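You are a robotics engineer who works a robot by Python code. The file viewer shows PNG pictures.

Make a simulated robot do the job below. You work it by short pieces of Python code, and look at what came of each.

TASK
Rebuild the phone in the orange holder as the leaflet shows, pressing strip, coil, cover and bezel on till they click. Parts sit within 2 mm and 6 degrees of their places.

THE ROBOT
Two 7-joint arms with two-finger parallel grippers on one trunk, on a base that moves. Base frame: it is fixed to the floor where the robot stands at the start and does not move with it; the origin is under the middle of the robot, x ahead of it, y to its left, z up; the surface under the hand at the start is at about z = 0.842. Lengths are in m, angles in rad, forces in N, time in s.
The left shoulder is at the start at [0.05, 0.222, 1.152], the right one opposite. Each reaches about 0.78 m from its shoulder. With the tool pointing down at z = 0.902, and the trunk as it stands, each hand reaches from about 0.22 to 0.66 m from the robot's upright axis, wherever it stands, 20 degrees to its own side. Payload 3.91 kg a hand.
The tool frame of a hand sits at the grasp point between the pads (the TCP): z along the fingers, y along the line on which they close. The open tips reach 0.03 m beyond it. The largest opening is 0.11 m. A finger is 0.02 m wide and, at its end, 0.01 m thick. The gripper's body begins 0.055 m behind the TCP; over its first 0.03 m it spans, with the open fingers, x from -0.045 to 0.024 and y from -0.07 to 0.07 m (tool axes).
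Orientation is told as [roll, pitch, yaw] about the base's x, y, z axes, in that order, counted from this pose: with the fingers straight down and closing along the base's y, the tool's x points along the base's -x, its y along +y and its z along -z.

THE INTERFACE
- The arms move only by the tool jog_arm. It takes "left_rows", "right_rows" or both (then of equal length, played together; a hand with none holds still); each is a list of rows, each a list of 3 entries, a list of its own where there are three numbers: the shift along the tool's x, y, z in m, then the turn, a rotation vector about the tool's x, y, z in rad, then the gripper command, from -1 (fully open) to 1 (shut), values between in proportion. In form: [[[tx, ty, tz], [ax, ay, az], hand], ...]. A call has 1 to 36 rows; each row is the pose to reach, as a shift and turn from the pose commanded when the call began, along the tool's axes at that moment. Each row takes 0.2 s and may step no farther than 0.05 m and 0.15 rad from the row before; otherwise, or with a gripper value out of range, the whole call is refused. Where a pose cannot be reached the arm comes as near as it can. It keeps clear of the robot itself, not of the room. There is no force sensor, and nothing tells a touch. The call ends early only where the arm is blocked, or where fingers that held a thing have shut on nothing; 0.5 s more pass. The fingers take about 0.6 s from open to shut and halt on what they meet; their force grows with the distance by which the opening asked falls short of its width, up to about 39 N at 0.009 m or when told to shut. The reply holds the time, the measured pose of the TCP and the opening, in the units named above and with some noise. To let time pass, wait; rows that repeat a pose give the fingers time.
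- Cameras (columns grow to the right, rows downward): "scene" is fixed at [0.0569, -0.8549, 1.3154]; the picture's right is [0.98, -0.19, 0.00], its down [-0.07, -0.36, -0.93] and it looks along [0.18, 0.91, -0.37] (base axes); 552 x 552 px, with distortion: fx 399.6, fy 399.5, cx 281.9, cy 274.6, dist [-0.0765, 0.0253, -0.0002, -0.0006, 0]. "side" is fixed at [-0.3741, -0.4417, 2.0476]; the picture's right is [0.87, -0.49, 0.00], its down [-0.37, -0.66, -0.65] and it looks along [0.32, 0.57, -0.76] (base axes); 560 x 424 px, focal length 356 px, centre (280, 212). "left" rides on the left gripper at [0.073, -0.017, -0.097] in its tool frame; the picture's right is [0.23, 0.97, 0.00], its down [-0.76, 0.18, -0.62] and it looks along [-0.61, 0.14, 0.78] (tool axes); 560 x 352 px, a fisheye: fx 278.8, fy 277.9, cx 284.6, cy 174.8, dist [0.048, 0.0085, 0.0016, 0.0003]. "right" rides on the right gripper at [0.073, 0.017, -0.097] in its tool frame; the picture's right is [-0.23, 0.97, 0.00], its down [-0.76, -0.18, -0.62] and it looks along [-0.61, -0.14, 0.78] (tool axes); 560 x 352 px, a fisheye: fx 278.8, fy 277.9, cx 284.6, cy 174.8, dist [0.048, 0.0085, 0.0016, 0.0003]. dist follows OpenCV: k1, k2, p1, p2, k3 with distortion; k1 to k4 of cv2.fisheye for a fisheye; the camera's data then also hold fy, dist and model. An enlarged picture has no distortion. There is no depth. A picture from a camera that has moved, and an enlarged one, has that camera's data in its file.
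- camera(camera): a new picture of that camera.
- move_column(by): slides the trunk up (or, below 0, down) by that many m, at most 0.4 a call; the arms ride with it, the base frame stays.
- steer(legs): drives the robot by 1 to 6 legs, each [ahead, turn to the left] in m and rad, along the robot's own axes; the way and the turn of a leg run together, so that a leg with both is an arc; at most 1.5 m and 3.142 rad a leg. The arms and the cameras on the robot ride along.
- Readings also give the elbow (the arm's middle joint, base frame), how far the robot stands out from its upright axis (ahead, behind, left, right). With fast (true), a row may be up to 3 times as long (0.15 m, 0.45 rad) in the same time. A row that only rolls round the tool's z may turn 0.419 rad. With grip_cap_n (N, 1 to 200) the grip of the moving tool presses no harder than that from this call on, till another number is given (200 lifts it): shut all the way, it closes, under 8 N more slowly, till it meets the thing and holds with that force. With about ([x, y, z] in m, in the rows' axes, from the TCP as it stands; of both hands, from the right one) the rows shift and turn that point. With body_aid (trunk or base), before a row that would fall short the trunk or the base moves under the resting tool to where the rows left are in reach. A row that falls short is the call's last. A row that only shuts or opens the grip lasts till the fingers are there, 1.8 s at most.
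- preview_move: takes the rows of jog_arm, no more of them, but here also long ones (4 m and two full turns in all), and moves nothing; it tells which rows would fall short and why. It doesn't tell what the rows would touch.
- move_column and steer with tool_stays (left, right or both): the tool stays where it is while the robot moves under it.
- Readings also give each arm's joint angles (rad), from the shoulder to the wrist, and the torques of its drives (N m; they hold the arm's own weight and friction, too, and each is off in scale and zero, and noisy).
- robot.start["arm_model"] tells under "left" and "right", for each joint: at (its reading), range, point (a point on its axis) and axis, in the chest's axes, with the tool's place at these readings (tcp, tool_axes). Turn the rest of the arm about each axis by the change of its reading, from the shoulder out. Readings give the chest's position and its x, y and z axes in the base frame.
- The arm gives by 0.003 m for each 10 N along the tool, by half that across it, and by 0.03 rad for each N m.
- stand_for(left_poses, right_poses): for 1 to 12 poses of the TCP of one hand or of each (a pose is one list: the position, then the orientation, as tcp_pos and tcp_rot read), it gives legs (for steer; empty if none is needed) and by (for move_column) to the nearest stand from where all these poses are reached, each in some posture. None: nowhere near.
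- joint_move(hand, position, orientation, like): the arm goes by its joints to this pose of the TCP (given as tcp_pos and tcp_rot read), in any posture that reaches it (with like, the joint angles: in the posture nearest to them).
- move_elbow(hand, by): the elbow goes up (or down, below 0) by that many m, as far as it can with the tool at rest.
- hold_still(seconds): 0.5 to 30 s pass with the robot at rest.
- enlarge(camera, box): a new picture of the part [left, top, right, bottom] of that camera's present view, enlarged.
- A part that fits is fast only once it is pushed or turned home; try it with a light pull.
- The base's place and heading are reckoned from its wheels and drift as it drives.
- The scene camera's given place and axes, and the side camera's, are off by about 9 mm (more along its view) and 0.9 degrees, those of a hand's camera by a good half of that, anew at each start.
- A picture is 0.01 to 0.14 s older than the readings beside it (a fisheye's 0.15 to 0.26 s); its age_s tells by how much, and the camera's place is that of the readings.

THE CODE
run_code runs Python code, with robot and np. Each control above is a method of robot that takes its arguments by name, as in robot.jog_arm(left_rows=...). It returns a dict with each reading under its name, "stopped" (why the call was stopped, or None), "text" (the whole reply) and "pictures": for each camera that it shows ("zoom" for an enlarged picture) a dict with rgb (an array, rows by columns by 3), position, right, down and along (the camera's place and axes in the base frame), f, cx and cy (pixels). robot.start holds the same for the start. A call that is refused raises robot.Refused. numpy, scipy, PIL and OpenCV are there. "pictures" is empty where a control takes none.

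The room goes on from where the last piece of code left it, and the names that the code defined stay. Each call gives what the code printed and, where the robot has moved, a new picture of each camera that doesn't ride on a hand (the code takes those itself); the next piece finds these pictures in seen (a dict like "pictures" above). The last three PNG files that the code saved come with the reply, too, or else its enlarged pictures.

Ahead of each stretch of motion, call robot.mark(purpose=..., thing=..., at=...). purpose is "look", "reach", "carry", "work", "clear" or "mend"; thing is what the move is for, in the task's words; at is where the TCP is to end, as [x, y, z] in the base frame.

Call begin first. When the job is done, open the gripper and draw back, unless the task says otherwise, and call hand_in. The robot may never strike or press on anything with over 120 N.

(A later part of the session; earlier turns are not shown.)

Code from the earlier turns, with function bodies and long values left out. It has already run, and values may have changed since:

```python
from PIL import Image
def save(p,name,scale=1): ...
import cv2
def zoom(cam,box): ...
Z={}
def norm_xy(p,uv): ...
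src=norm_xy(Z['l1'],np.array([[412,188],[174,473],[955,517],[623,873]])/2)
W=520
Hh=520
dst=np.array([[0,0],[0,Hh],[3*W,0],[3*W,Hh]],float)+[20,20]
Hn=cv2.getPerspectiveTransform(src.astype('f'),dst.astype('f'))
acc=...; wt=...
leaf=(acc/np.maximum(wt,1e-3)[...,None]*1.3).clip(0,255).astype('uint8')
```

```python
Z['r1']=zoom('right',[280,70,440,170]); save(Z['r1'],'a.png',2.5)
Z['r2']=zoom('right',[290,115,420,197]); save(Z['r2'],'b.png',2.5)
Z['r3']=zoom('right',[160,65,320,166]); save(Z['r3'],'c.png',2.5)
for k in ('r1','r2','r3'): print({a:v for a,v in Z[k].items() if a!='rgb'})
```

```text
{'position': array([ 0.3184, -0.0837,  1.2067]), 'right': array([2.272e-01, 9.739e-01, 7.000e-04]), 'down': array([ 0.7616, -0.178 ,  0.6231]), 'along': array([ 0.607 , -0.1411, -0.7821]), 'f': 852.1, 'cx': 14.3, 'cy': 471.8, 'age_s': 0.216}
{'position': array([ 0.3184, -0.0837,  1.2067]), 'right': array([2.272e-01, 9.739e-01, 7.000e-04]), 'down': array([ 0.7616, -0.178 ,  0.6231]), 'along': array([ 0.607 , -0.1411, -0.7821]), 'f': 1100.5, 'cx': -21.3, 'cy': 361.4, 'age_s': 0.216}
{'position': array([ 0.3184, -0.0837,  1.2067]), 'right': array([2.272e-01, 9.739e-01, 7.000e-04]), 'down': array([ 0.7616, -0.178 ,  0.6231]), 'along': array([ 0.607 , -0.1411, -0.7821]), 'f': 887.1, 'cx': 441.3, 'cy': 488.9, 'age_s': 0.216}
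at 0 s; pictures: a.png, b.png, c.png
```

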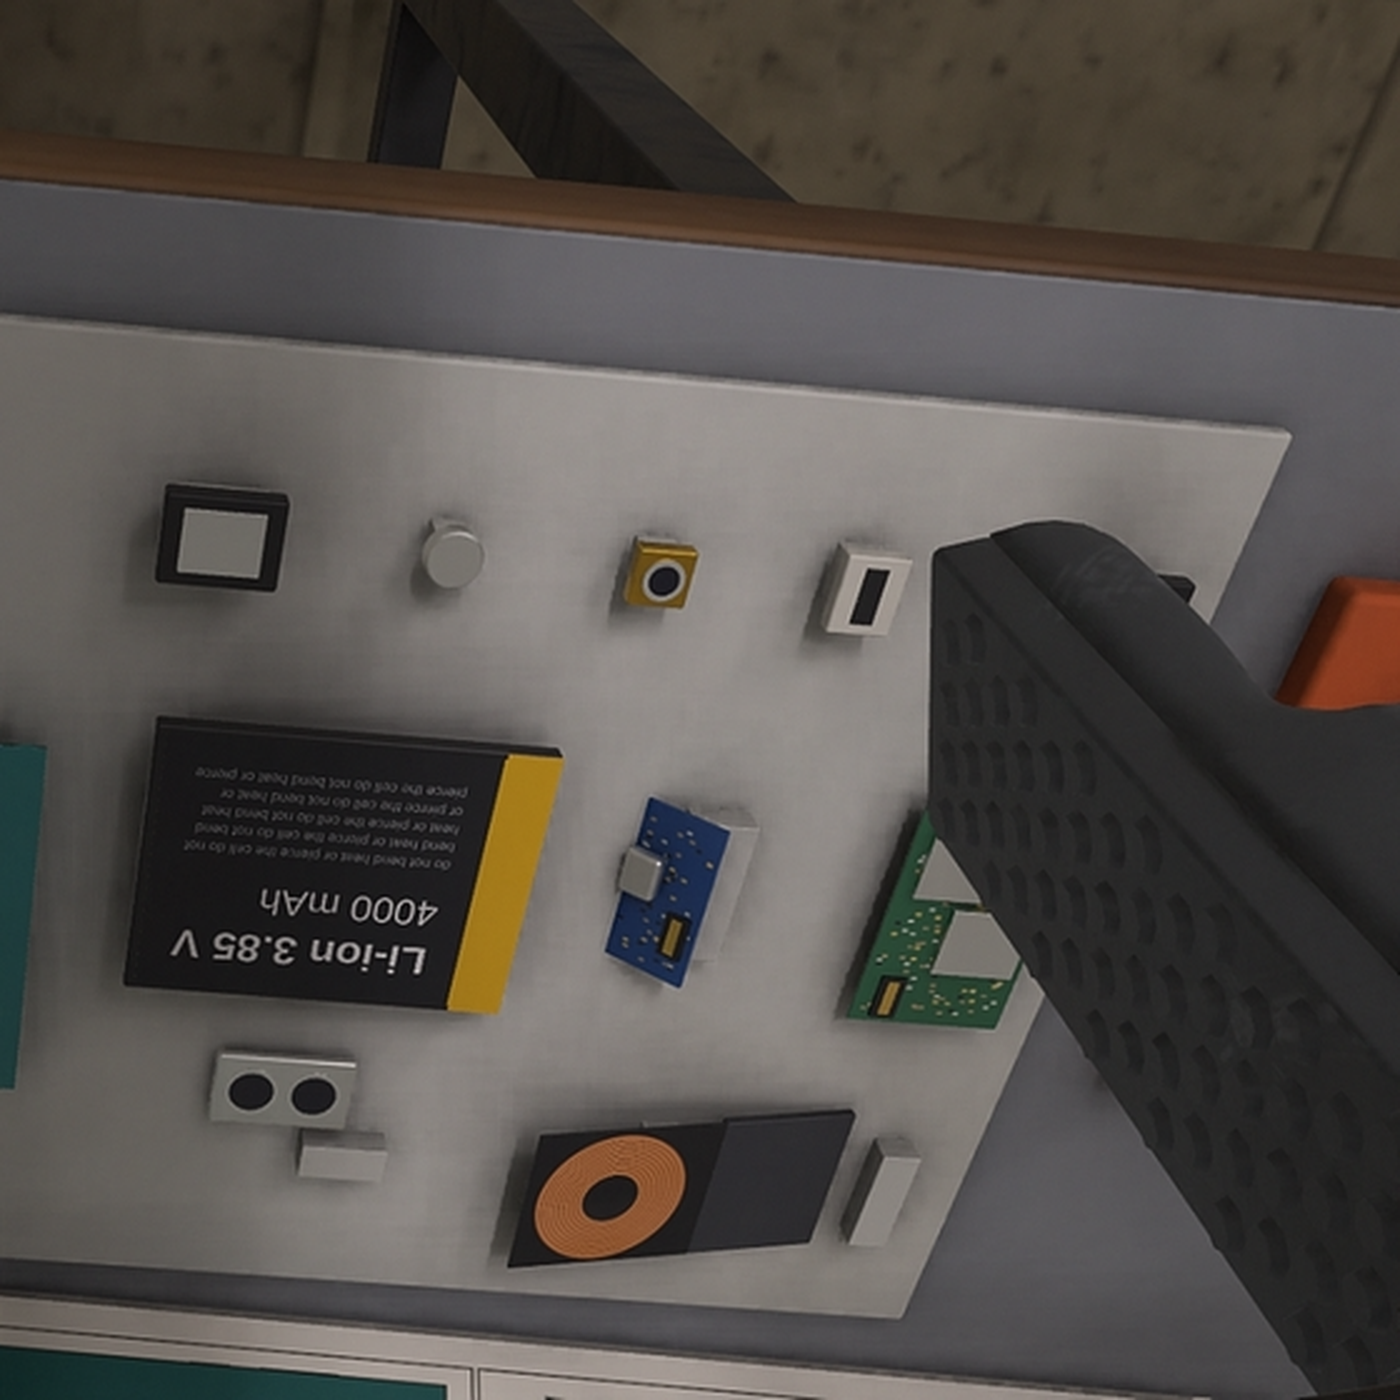

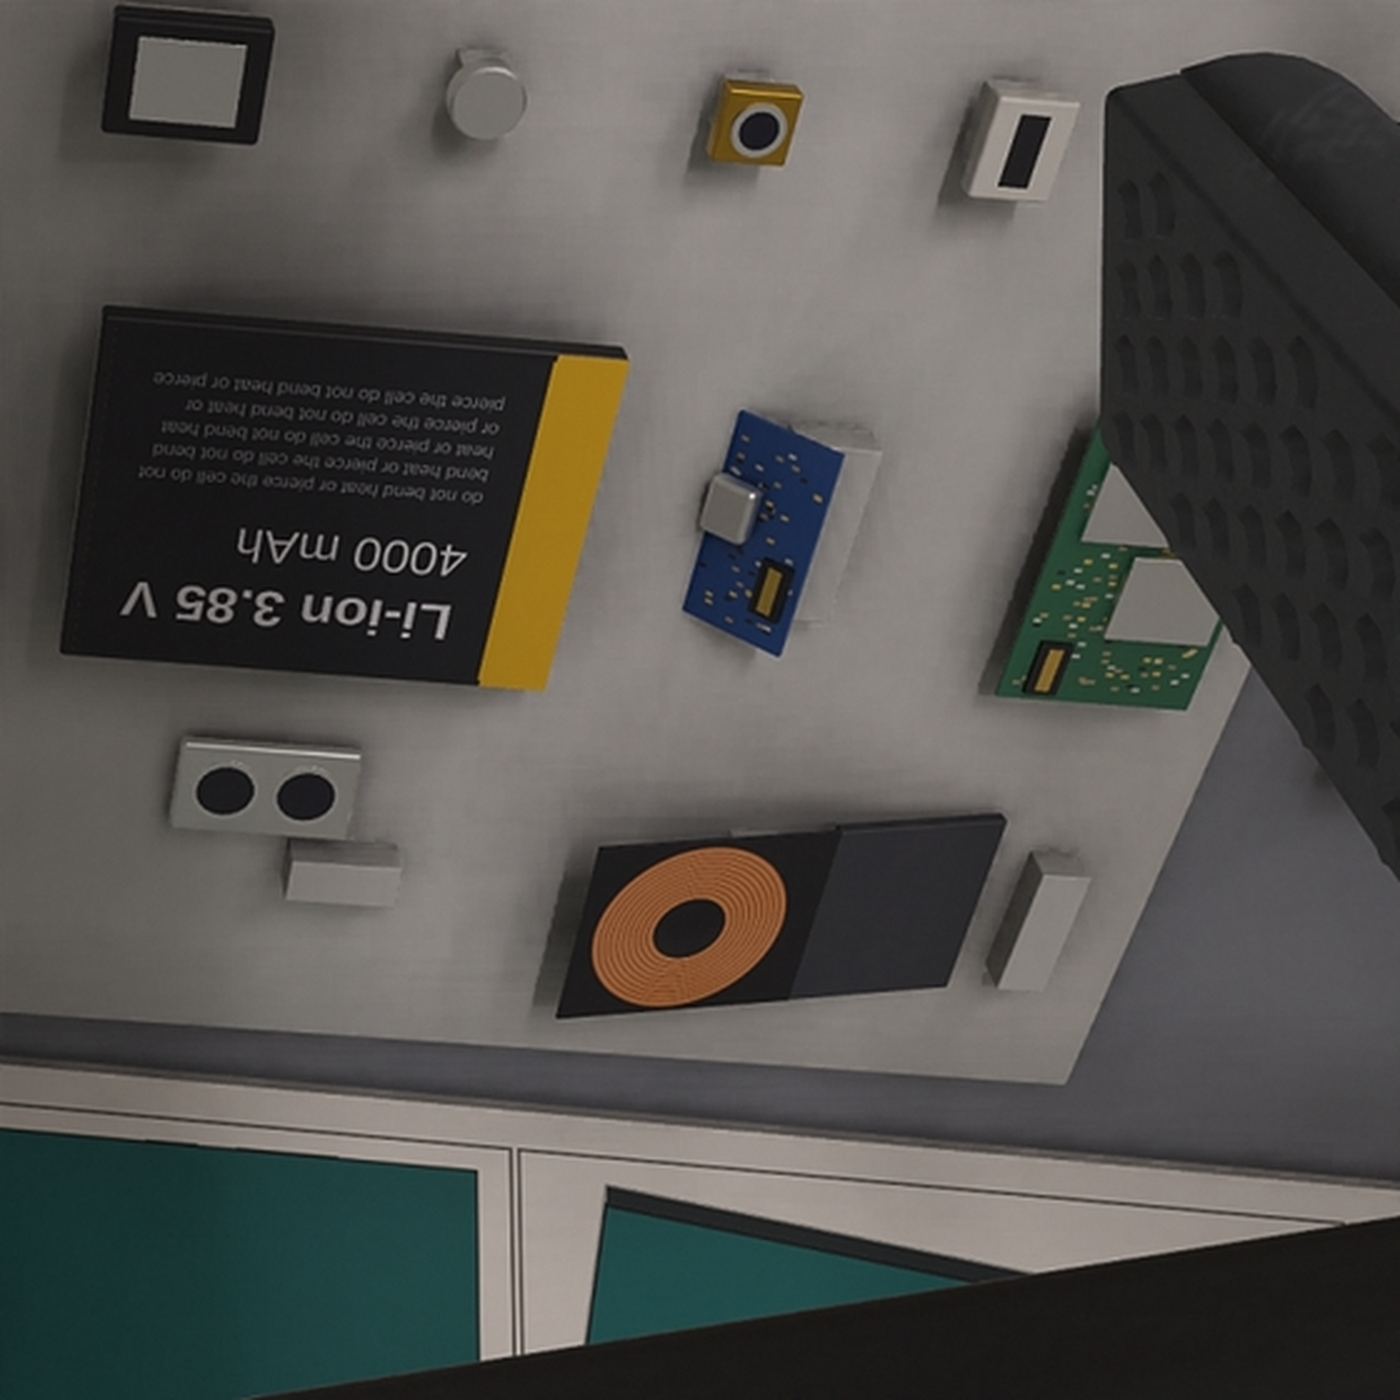

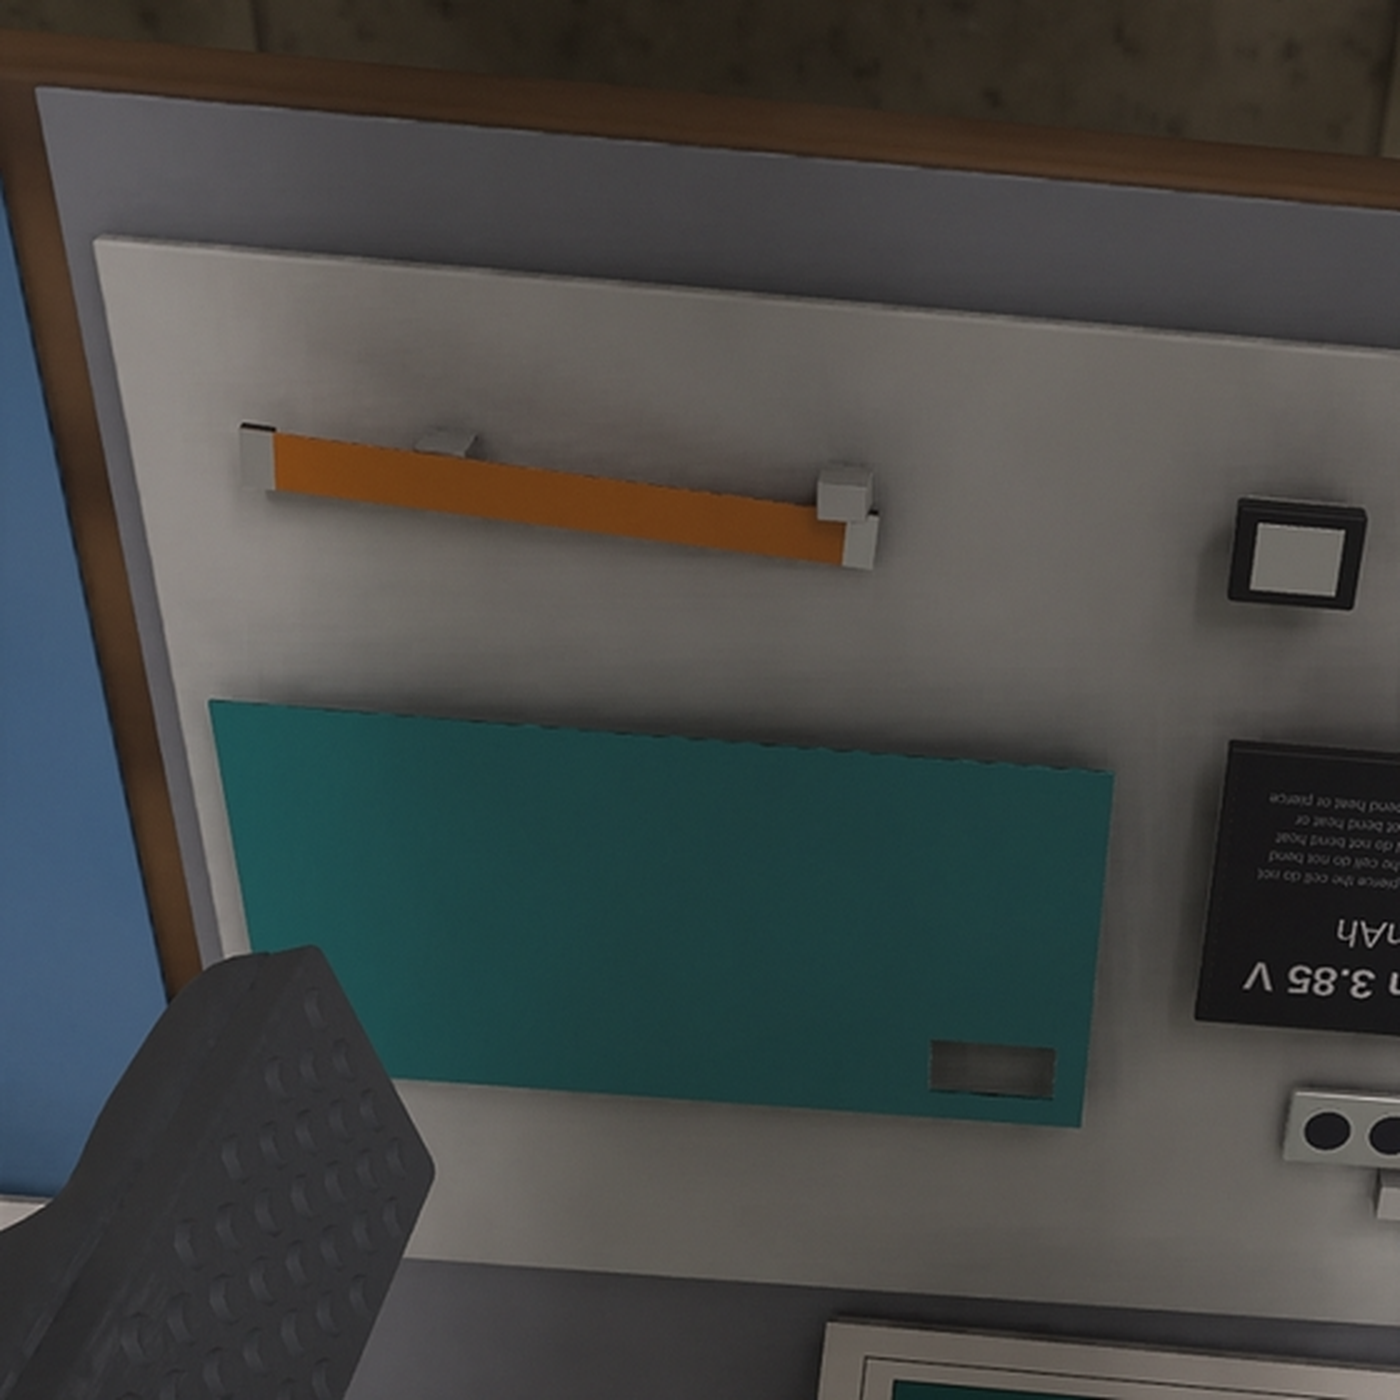

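```python
Z['h1']=zoom('left',[198,135,322,213]); save(Z['h1'],'a.png',2.5)
Z['h2']=zoom('left',[130,115,254,193]); save(Z['h2'],'b.png',2.5)
Z['d1']=zoom('side',[375,200,468,270]); save(Z['d1'],'c.png',2.5)
for k in ('h1','h2','d1'): print({a:v for a,v in Z[k].items() if a!='rgb'})
```

```text
{'position': array([0.2274, 0.1428, 1.2874]), 'right': array([-0.2261,  0.9741, -0.001 ]), 'down': array([0.7618, 0.1775, 0.623 ]), 'along': array([ 0.6071,  0.1401, -0.7821]), 'f': 1225.2, 'cx': 393.4, 'cy': 283.6, 'age_s': 0.229}
{'position': array([0.2274, 0.1428, 1.2874]), 'right': array([-0.2261,  0.9741, -0.001 ]), 'down': array([0.7618, 0.1775, 0.623 ]), 'along': array([ 0.6071,  0.1401, -0.7821]), 'f': 1105.3, 'cx': 681.8, 'cy': 372.4, 'age_s': 0.229}
{'position': array([-0.3741, -0.4417,  2.0476]), 'right': array([ 0.8691, -0.4946,  0.    ]), 'down': array([-0.3737, -0.6568, -0.6549]), 'along': array([ 0.3239,  0.5692, -0.7557]), 'f': 2145.0, 'cx': -572.0, 'cy': 73.5, 'age_s': 0.082}
at 0 s; pictures: a.png, b.png, c.png
```

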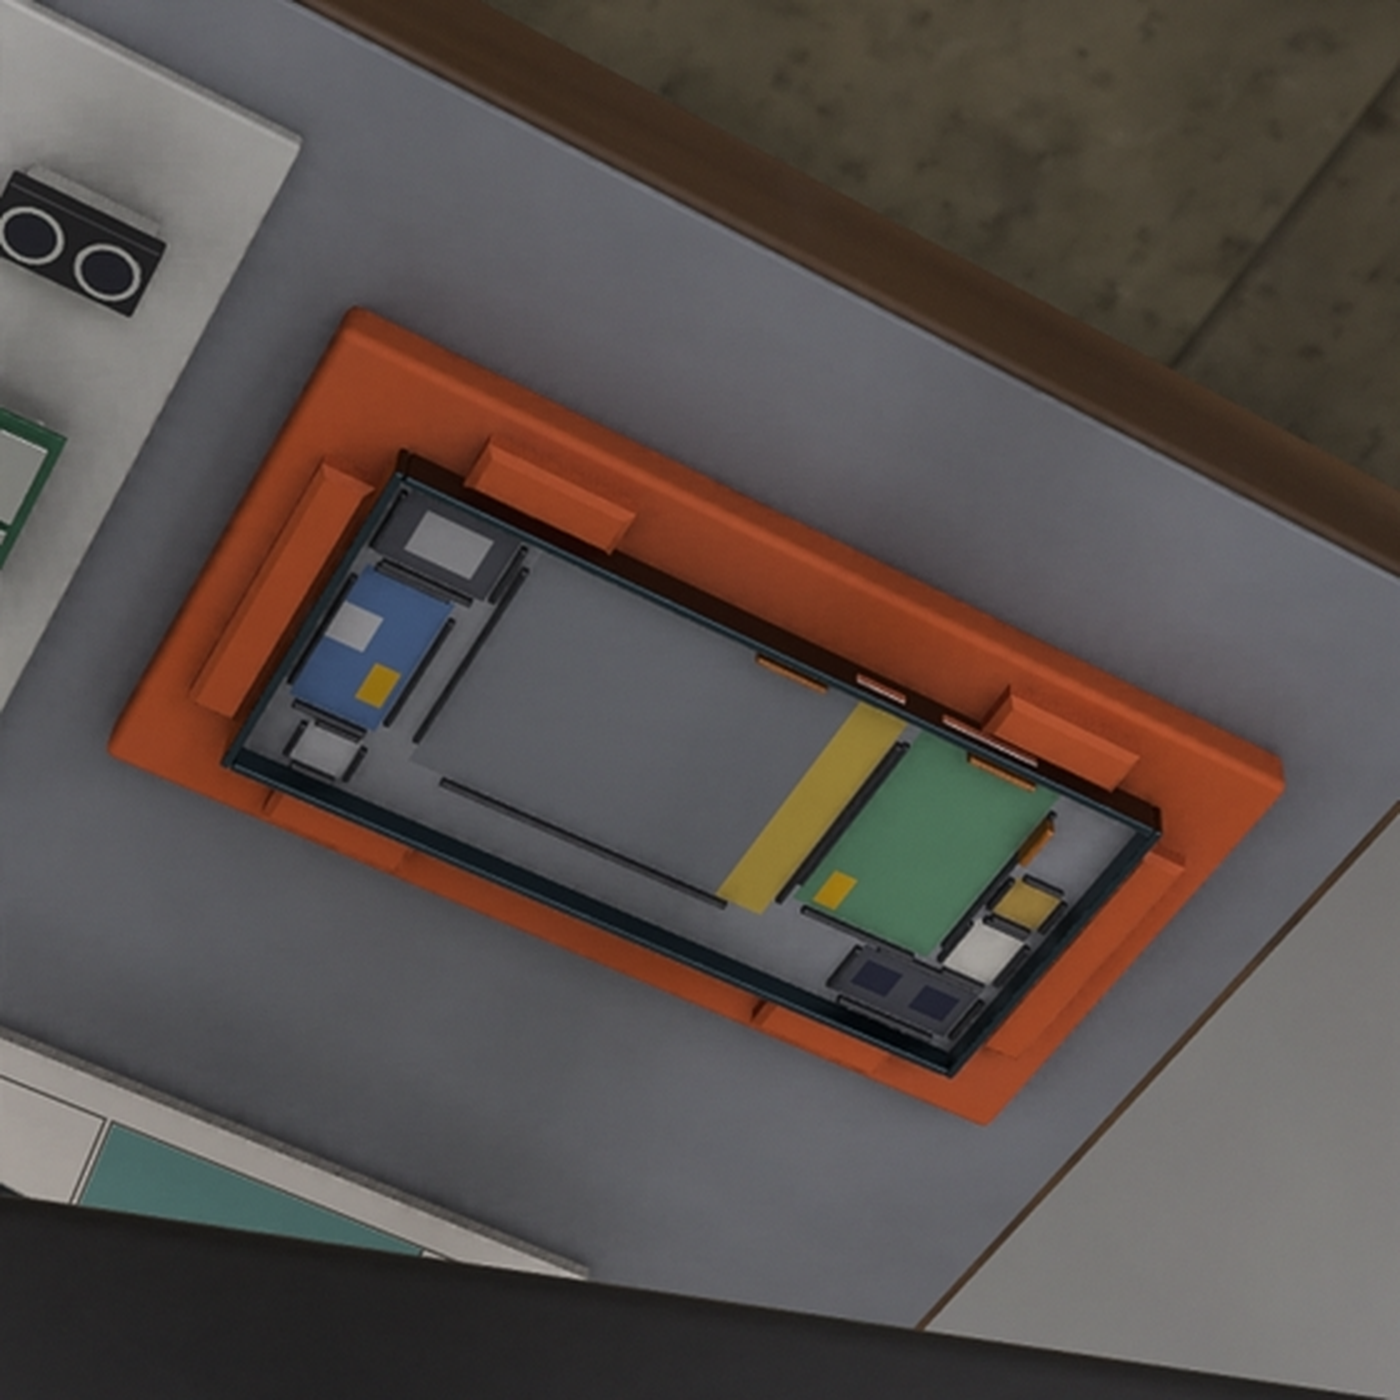

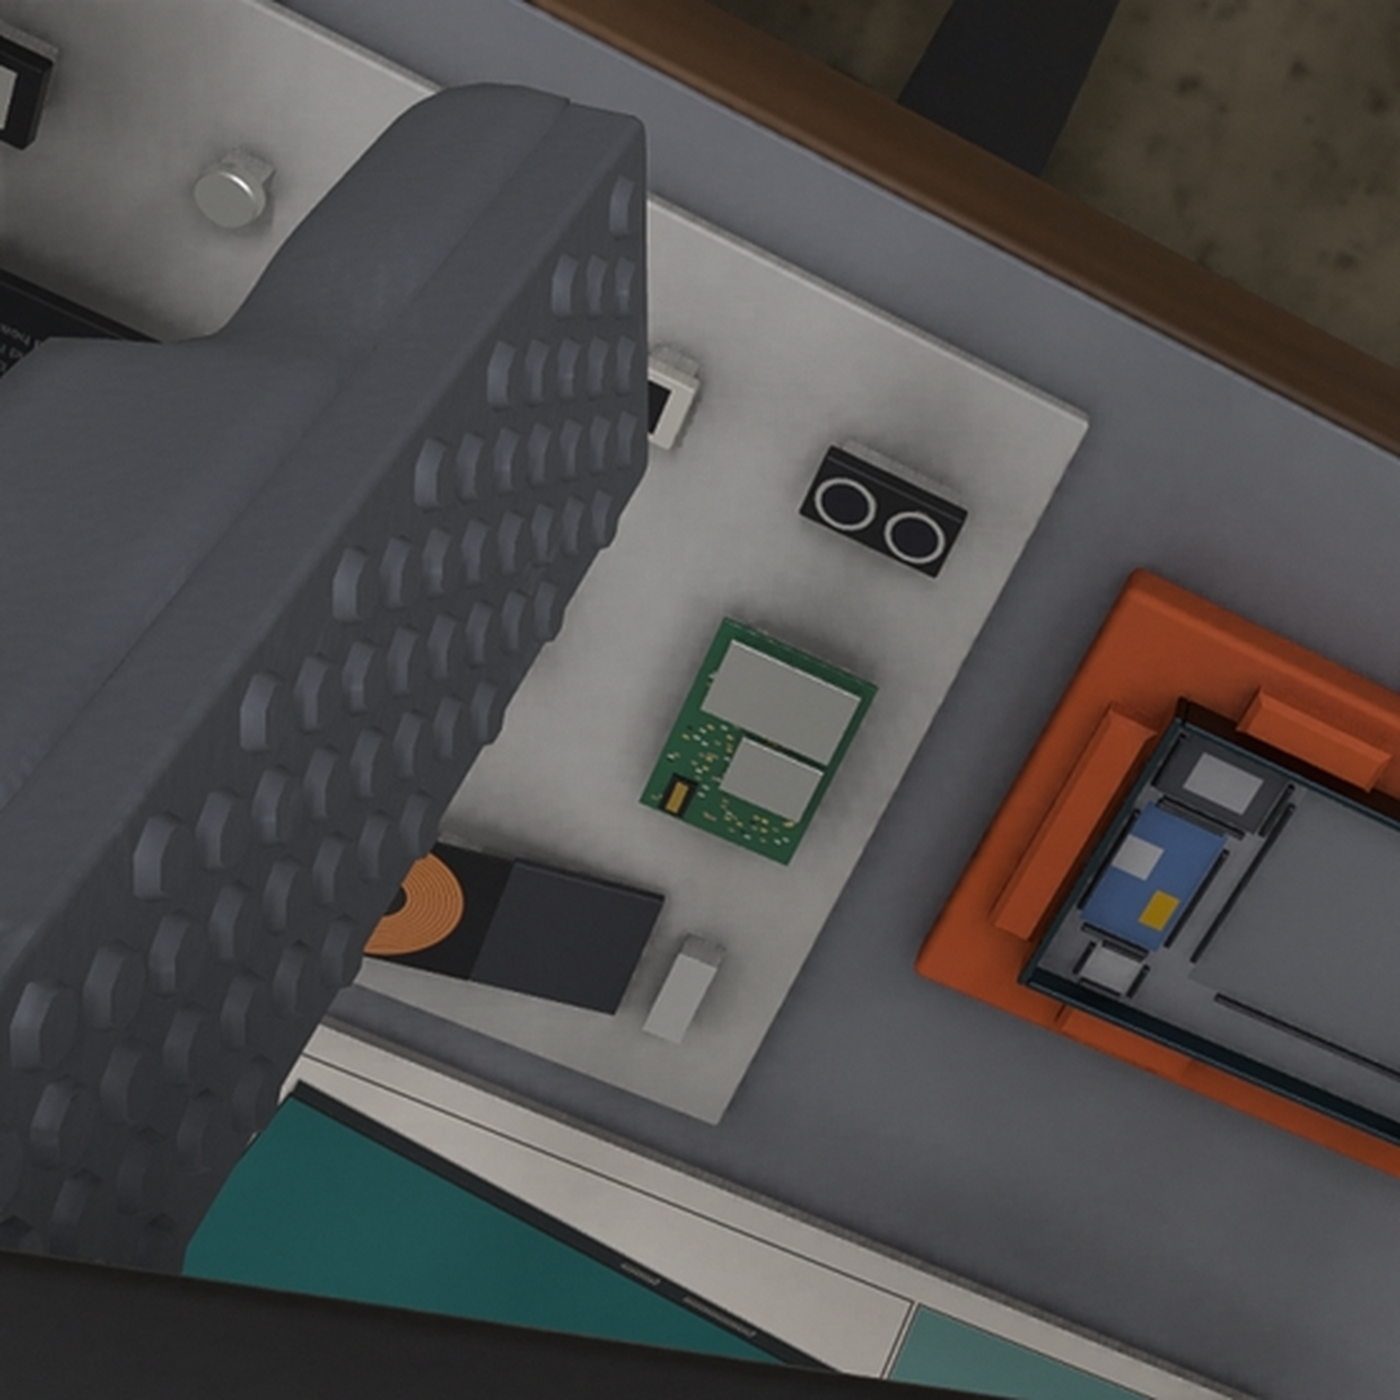

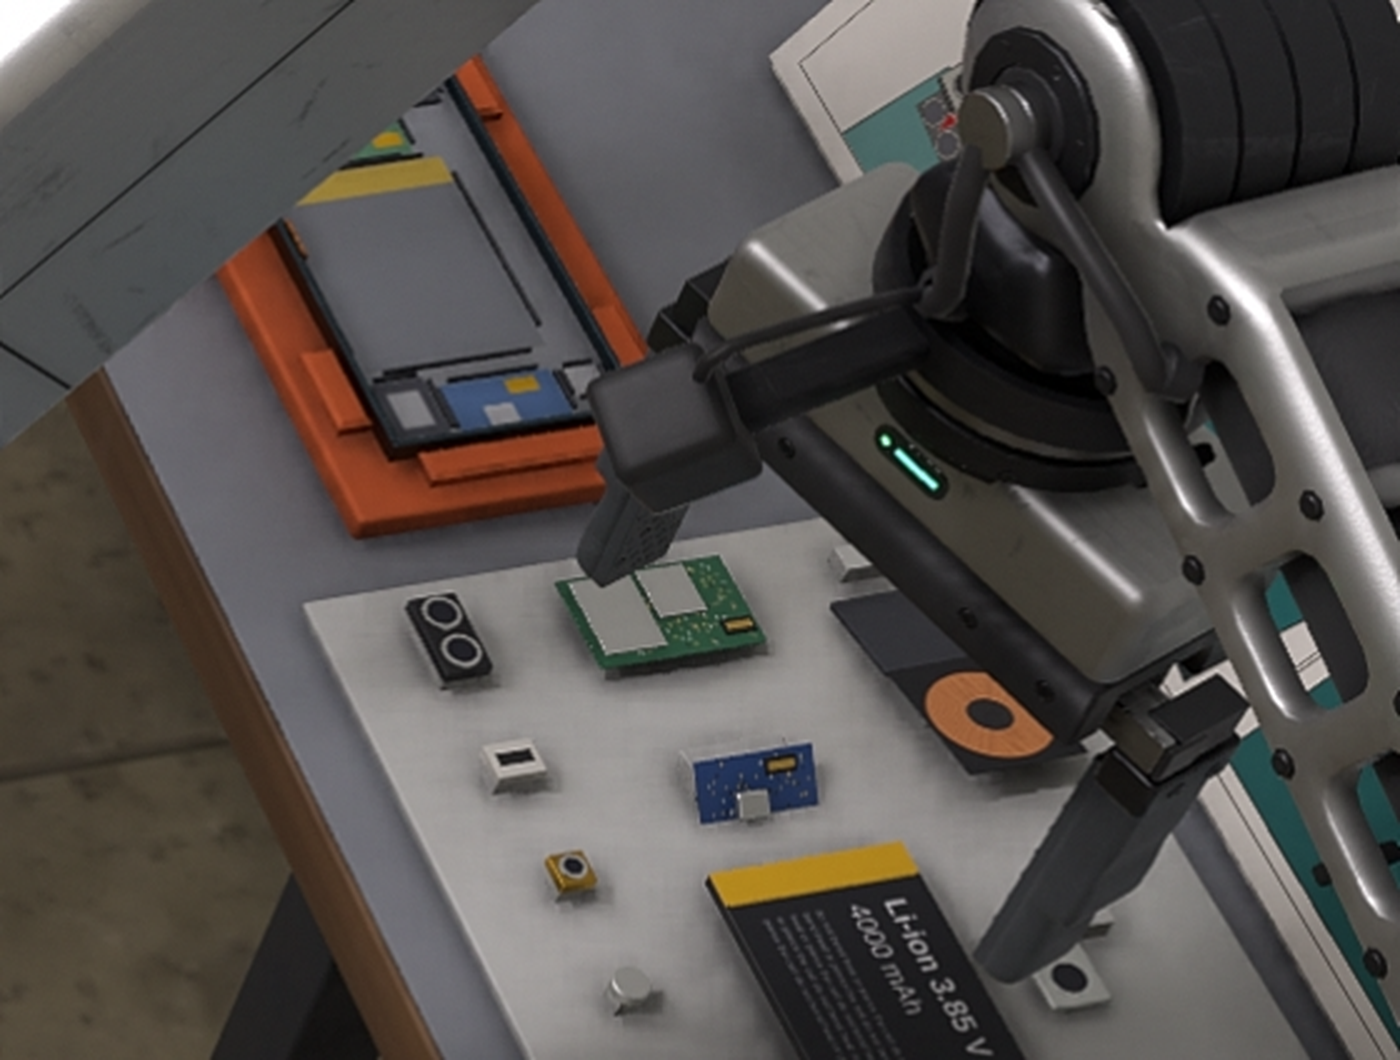

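```python
lib = r'''
import numpy as np, cv2
from PIL import Image, ImageDraw
from scipy.spatial.transform import Rotation as Rot
R0=np.diag([-1.,1,-1])
def rpy2R(r): return Rot.from_euler('xyz',r).as_matrix()@R0
def R2rpy(R): return Rot.from_matrix(R@R0).as_euler('xyz')
def camRt(p):
    if 'R' in p: return p['R'],p['t']
    R=np.array([p['right'],p['down'],p['along']]).T
    u,s,v=np.linalg.svd(R); return u@v,np.array(p['position'],float)
def proj(p,X):
    R,t=camRt(p); c=(np.asarray(X,float)-t)@R
    x=c[...,0]/c[...,2]; y=c[...,1]/c[...,2]
    if p.get('model')=='fisheye':
        r=np.hypot(c[...,0],c[...,1]); th=np.arctan2(r,c[...,2]); k=p['dist']
        td=th*(1+k[0]*th**2+k[1]*th**4+k[2]*th**6+k[3]*th**8); x=c[...,0]/np.maximum(r,1e-12)*td; y=c[...,1]/np.maximum(r,1e-12)*td
    elif 'dist' in p:
        k1,k2,p1,p2,k3=p['dist']; r2=x*x+y*y; s=1+k1*r2+k2*r2**2+k3*r2**3
        x,y=x*s+2*p1*x*y+p2*(r2+2*x*x),y*s+p1*(r2+2*y*y)+2*p2*x*y
    return np.stack([p['f']*x+p['cx'],p.get('fy',p['f'])*y+p['cy']],-1)
def ray(p,uv):
    R,t=camRt(p); uv=np.asarray(uv,float)
    d=np.stack([(uv[...,0]-p['cx'])/p['f'],(uv[...,1]-p['cy'])/p['f'],np.ones(uv.shape[:-1])],-1)@R.T
    return t,d/np.linalg.norm(d,axis=-1,keepdims=True)
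def onz(p,uv,z):
    t,d=ray(p,uv); return t+d*((z-t[2])/d[...,2])[...,None]
def tri(obs):
    A=np.zeros((3,3));b=np.zeros(3)
    for p,uv in obs:
        t,d=ray(p,uv); M=np.eye(3)-np.outer(d,d); A+=M;b+=M@t
    X=np.linalg.solve(A,b)
    return X,[np.round(proj(p,X)-uv,1) for p,uv in obs]
def ortho(p,x0,x1,y0,y1,z,res=0.0002,grid=0.01,gain=1.3,raw=False):
    # picture: up=+x, left=+y
    ys=np.arange(y1,y0,-res)-res/2; xs=np.arange(x1,x0,-res)-res/2
    Y,X=np.meshgrid(ys,xs); uv=proj(p,np.stack([X,Y,np.full_like(X,z)],-1))-0.5
    im=cv2.remap(p['rgb'],uv[...,0].astype('f'),uv[...,1].astype('f'),cv2.INTER_CUBIC)
    if raw: return im
    im=Image.fromarray((im*float(gain)).clip(0,255).astype('uint8')); d=ImageDraw.Draw(im,'RGBA')
    if grid:
        for g in np.arange(np.ceil(y0/grid),y1/grid):
            u=(y1-g*grid)/res; d.line([(u,0),(u,im.height)],fill=(0,255,255,60)); d.text((u+2,2),'%d'%round(g*grid*1000),fill=(255,255,0,255))
        for g in np.arange(np.ceil(x0/grid),x1/grid):
            v=(x1-g*grid)/res; d.line([(0,v),(im.width,v)],fill=(0,255,255,60)); d.text((2,v+2),'%d'%round(g*grid*1000),fill=(255,255,0,255))
    return im
'''
open('lib.py','w').write(lib); exec(lib)
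np.set_printoptions(precision=4,suppress=True,linewidth=150)
p=zoom('scene',[270,120,340,190]); Z['fl']=p; save(p,'a.png',2); print(p['f'])
ortho(Z['h1'],0.33,0.49,0.08,0.32,0.856).save('b.png')
ortho(Z['r1'],0.32,0.56,-0.10,0.12,0.856).save('c.png')
```

```text
3076.3
at 0 s; pictures: a.png, b.png, c.png
```

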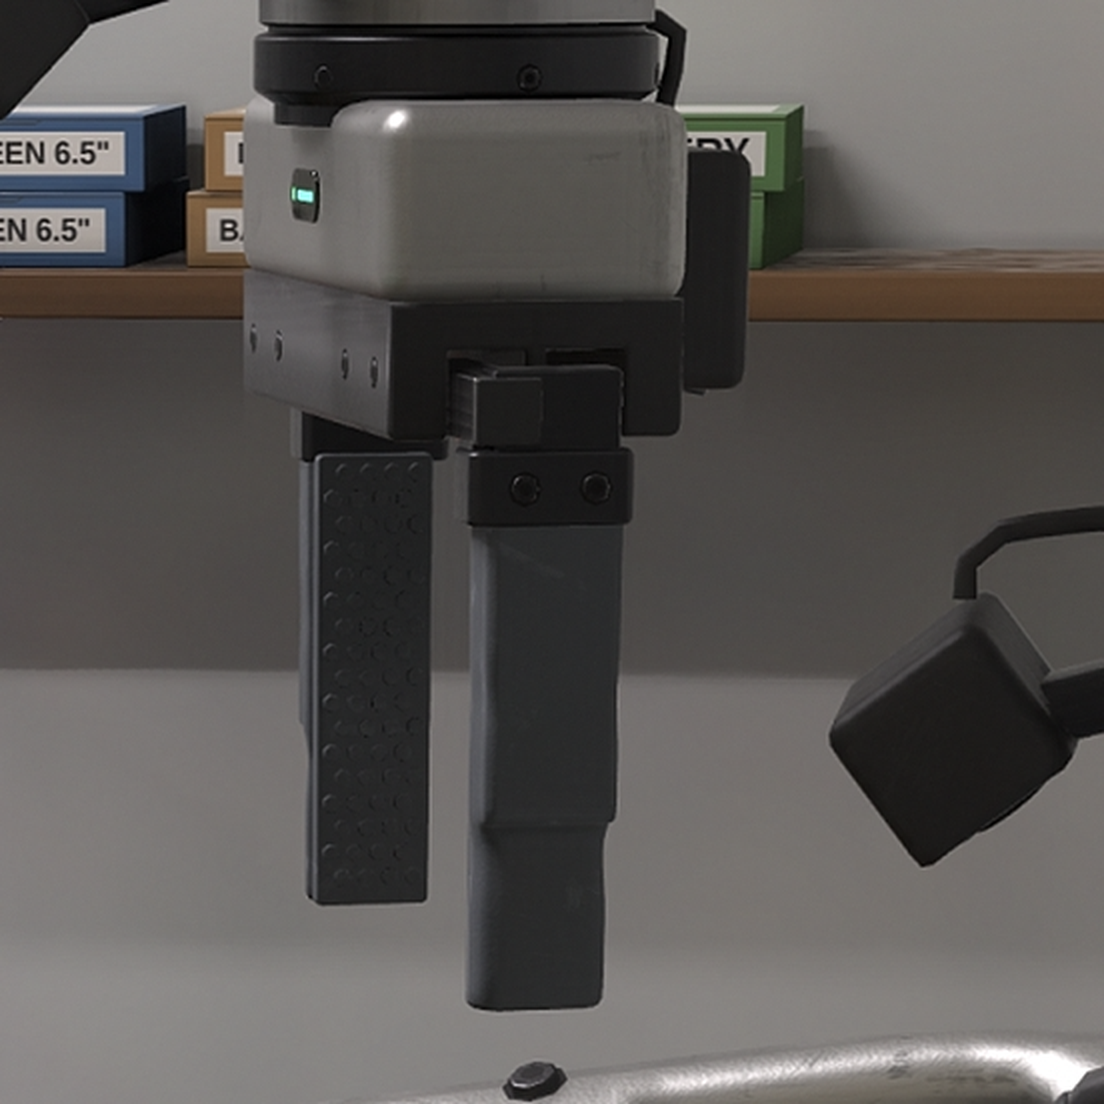

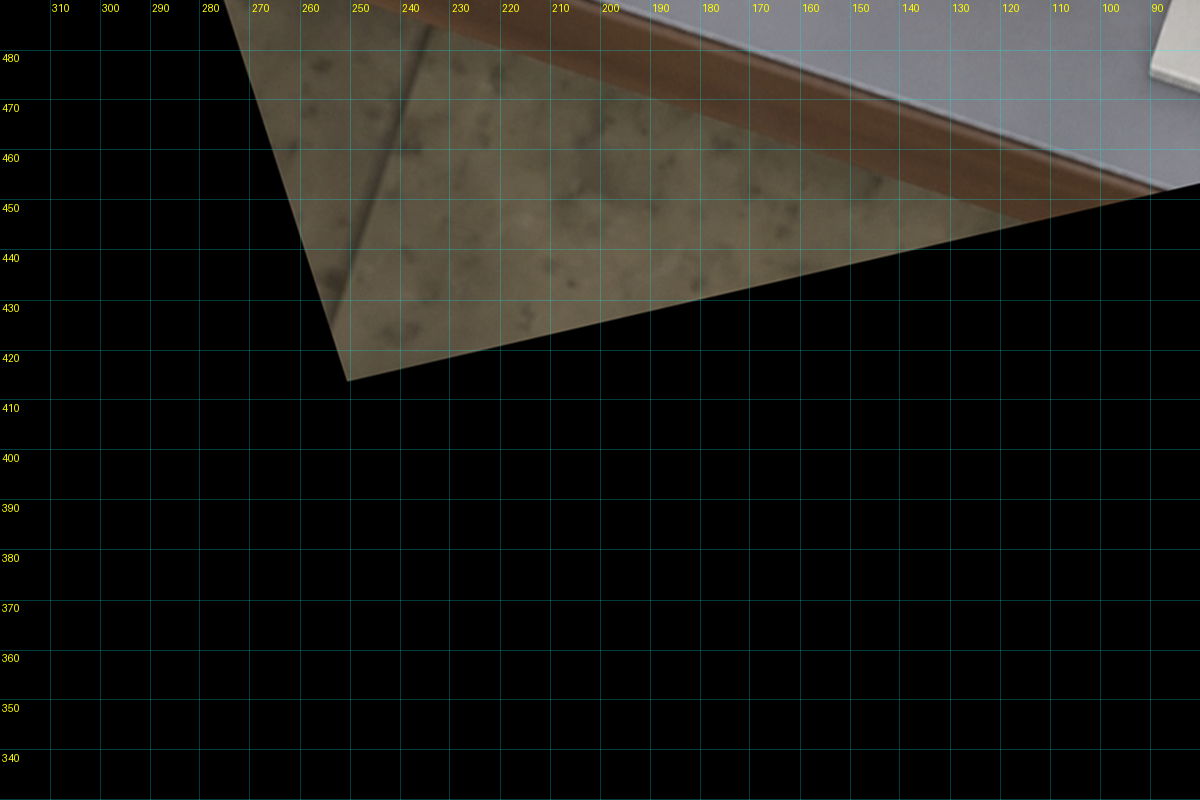

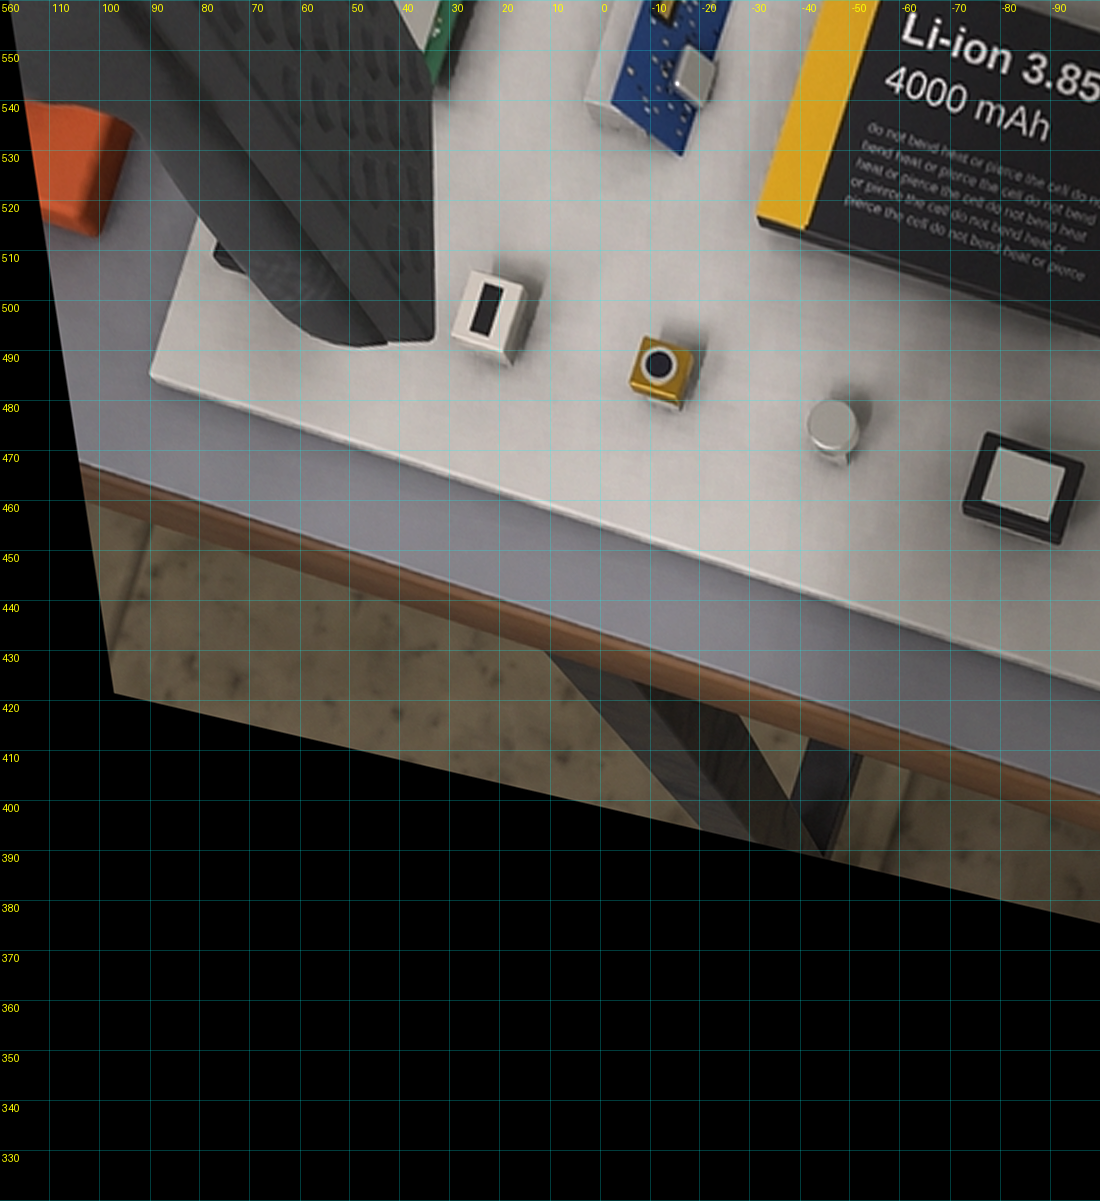

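```python
lib2=r'''
TH=np.radians(-18.3)
def Rz(a): return Rot.from_euler('z',a).as_matrix()
def inT(p):
    R,t=camRt(p); q=dict(p); q['R']=Rz(TH).T@R; q['t']=Rz(TH).T@t; return q
'''
exec(lib2)
ortho(inT(Z['h1']),0.43,0.58,0.24,0.47,0.856,res=0.00016).save('a.png')
ortho(inT(Z['r1']),0.42,0.62,0.03,0.27,0.856).save('b.png')
ortho(inT(Z['r3']),0.42,0.62,-0.16,0.08,0.856).save('c.png')
```

```text
at 0 s; pictures: a.png, b.png, c.png
```

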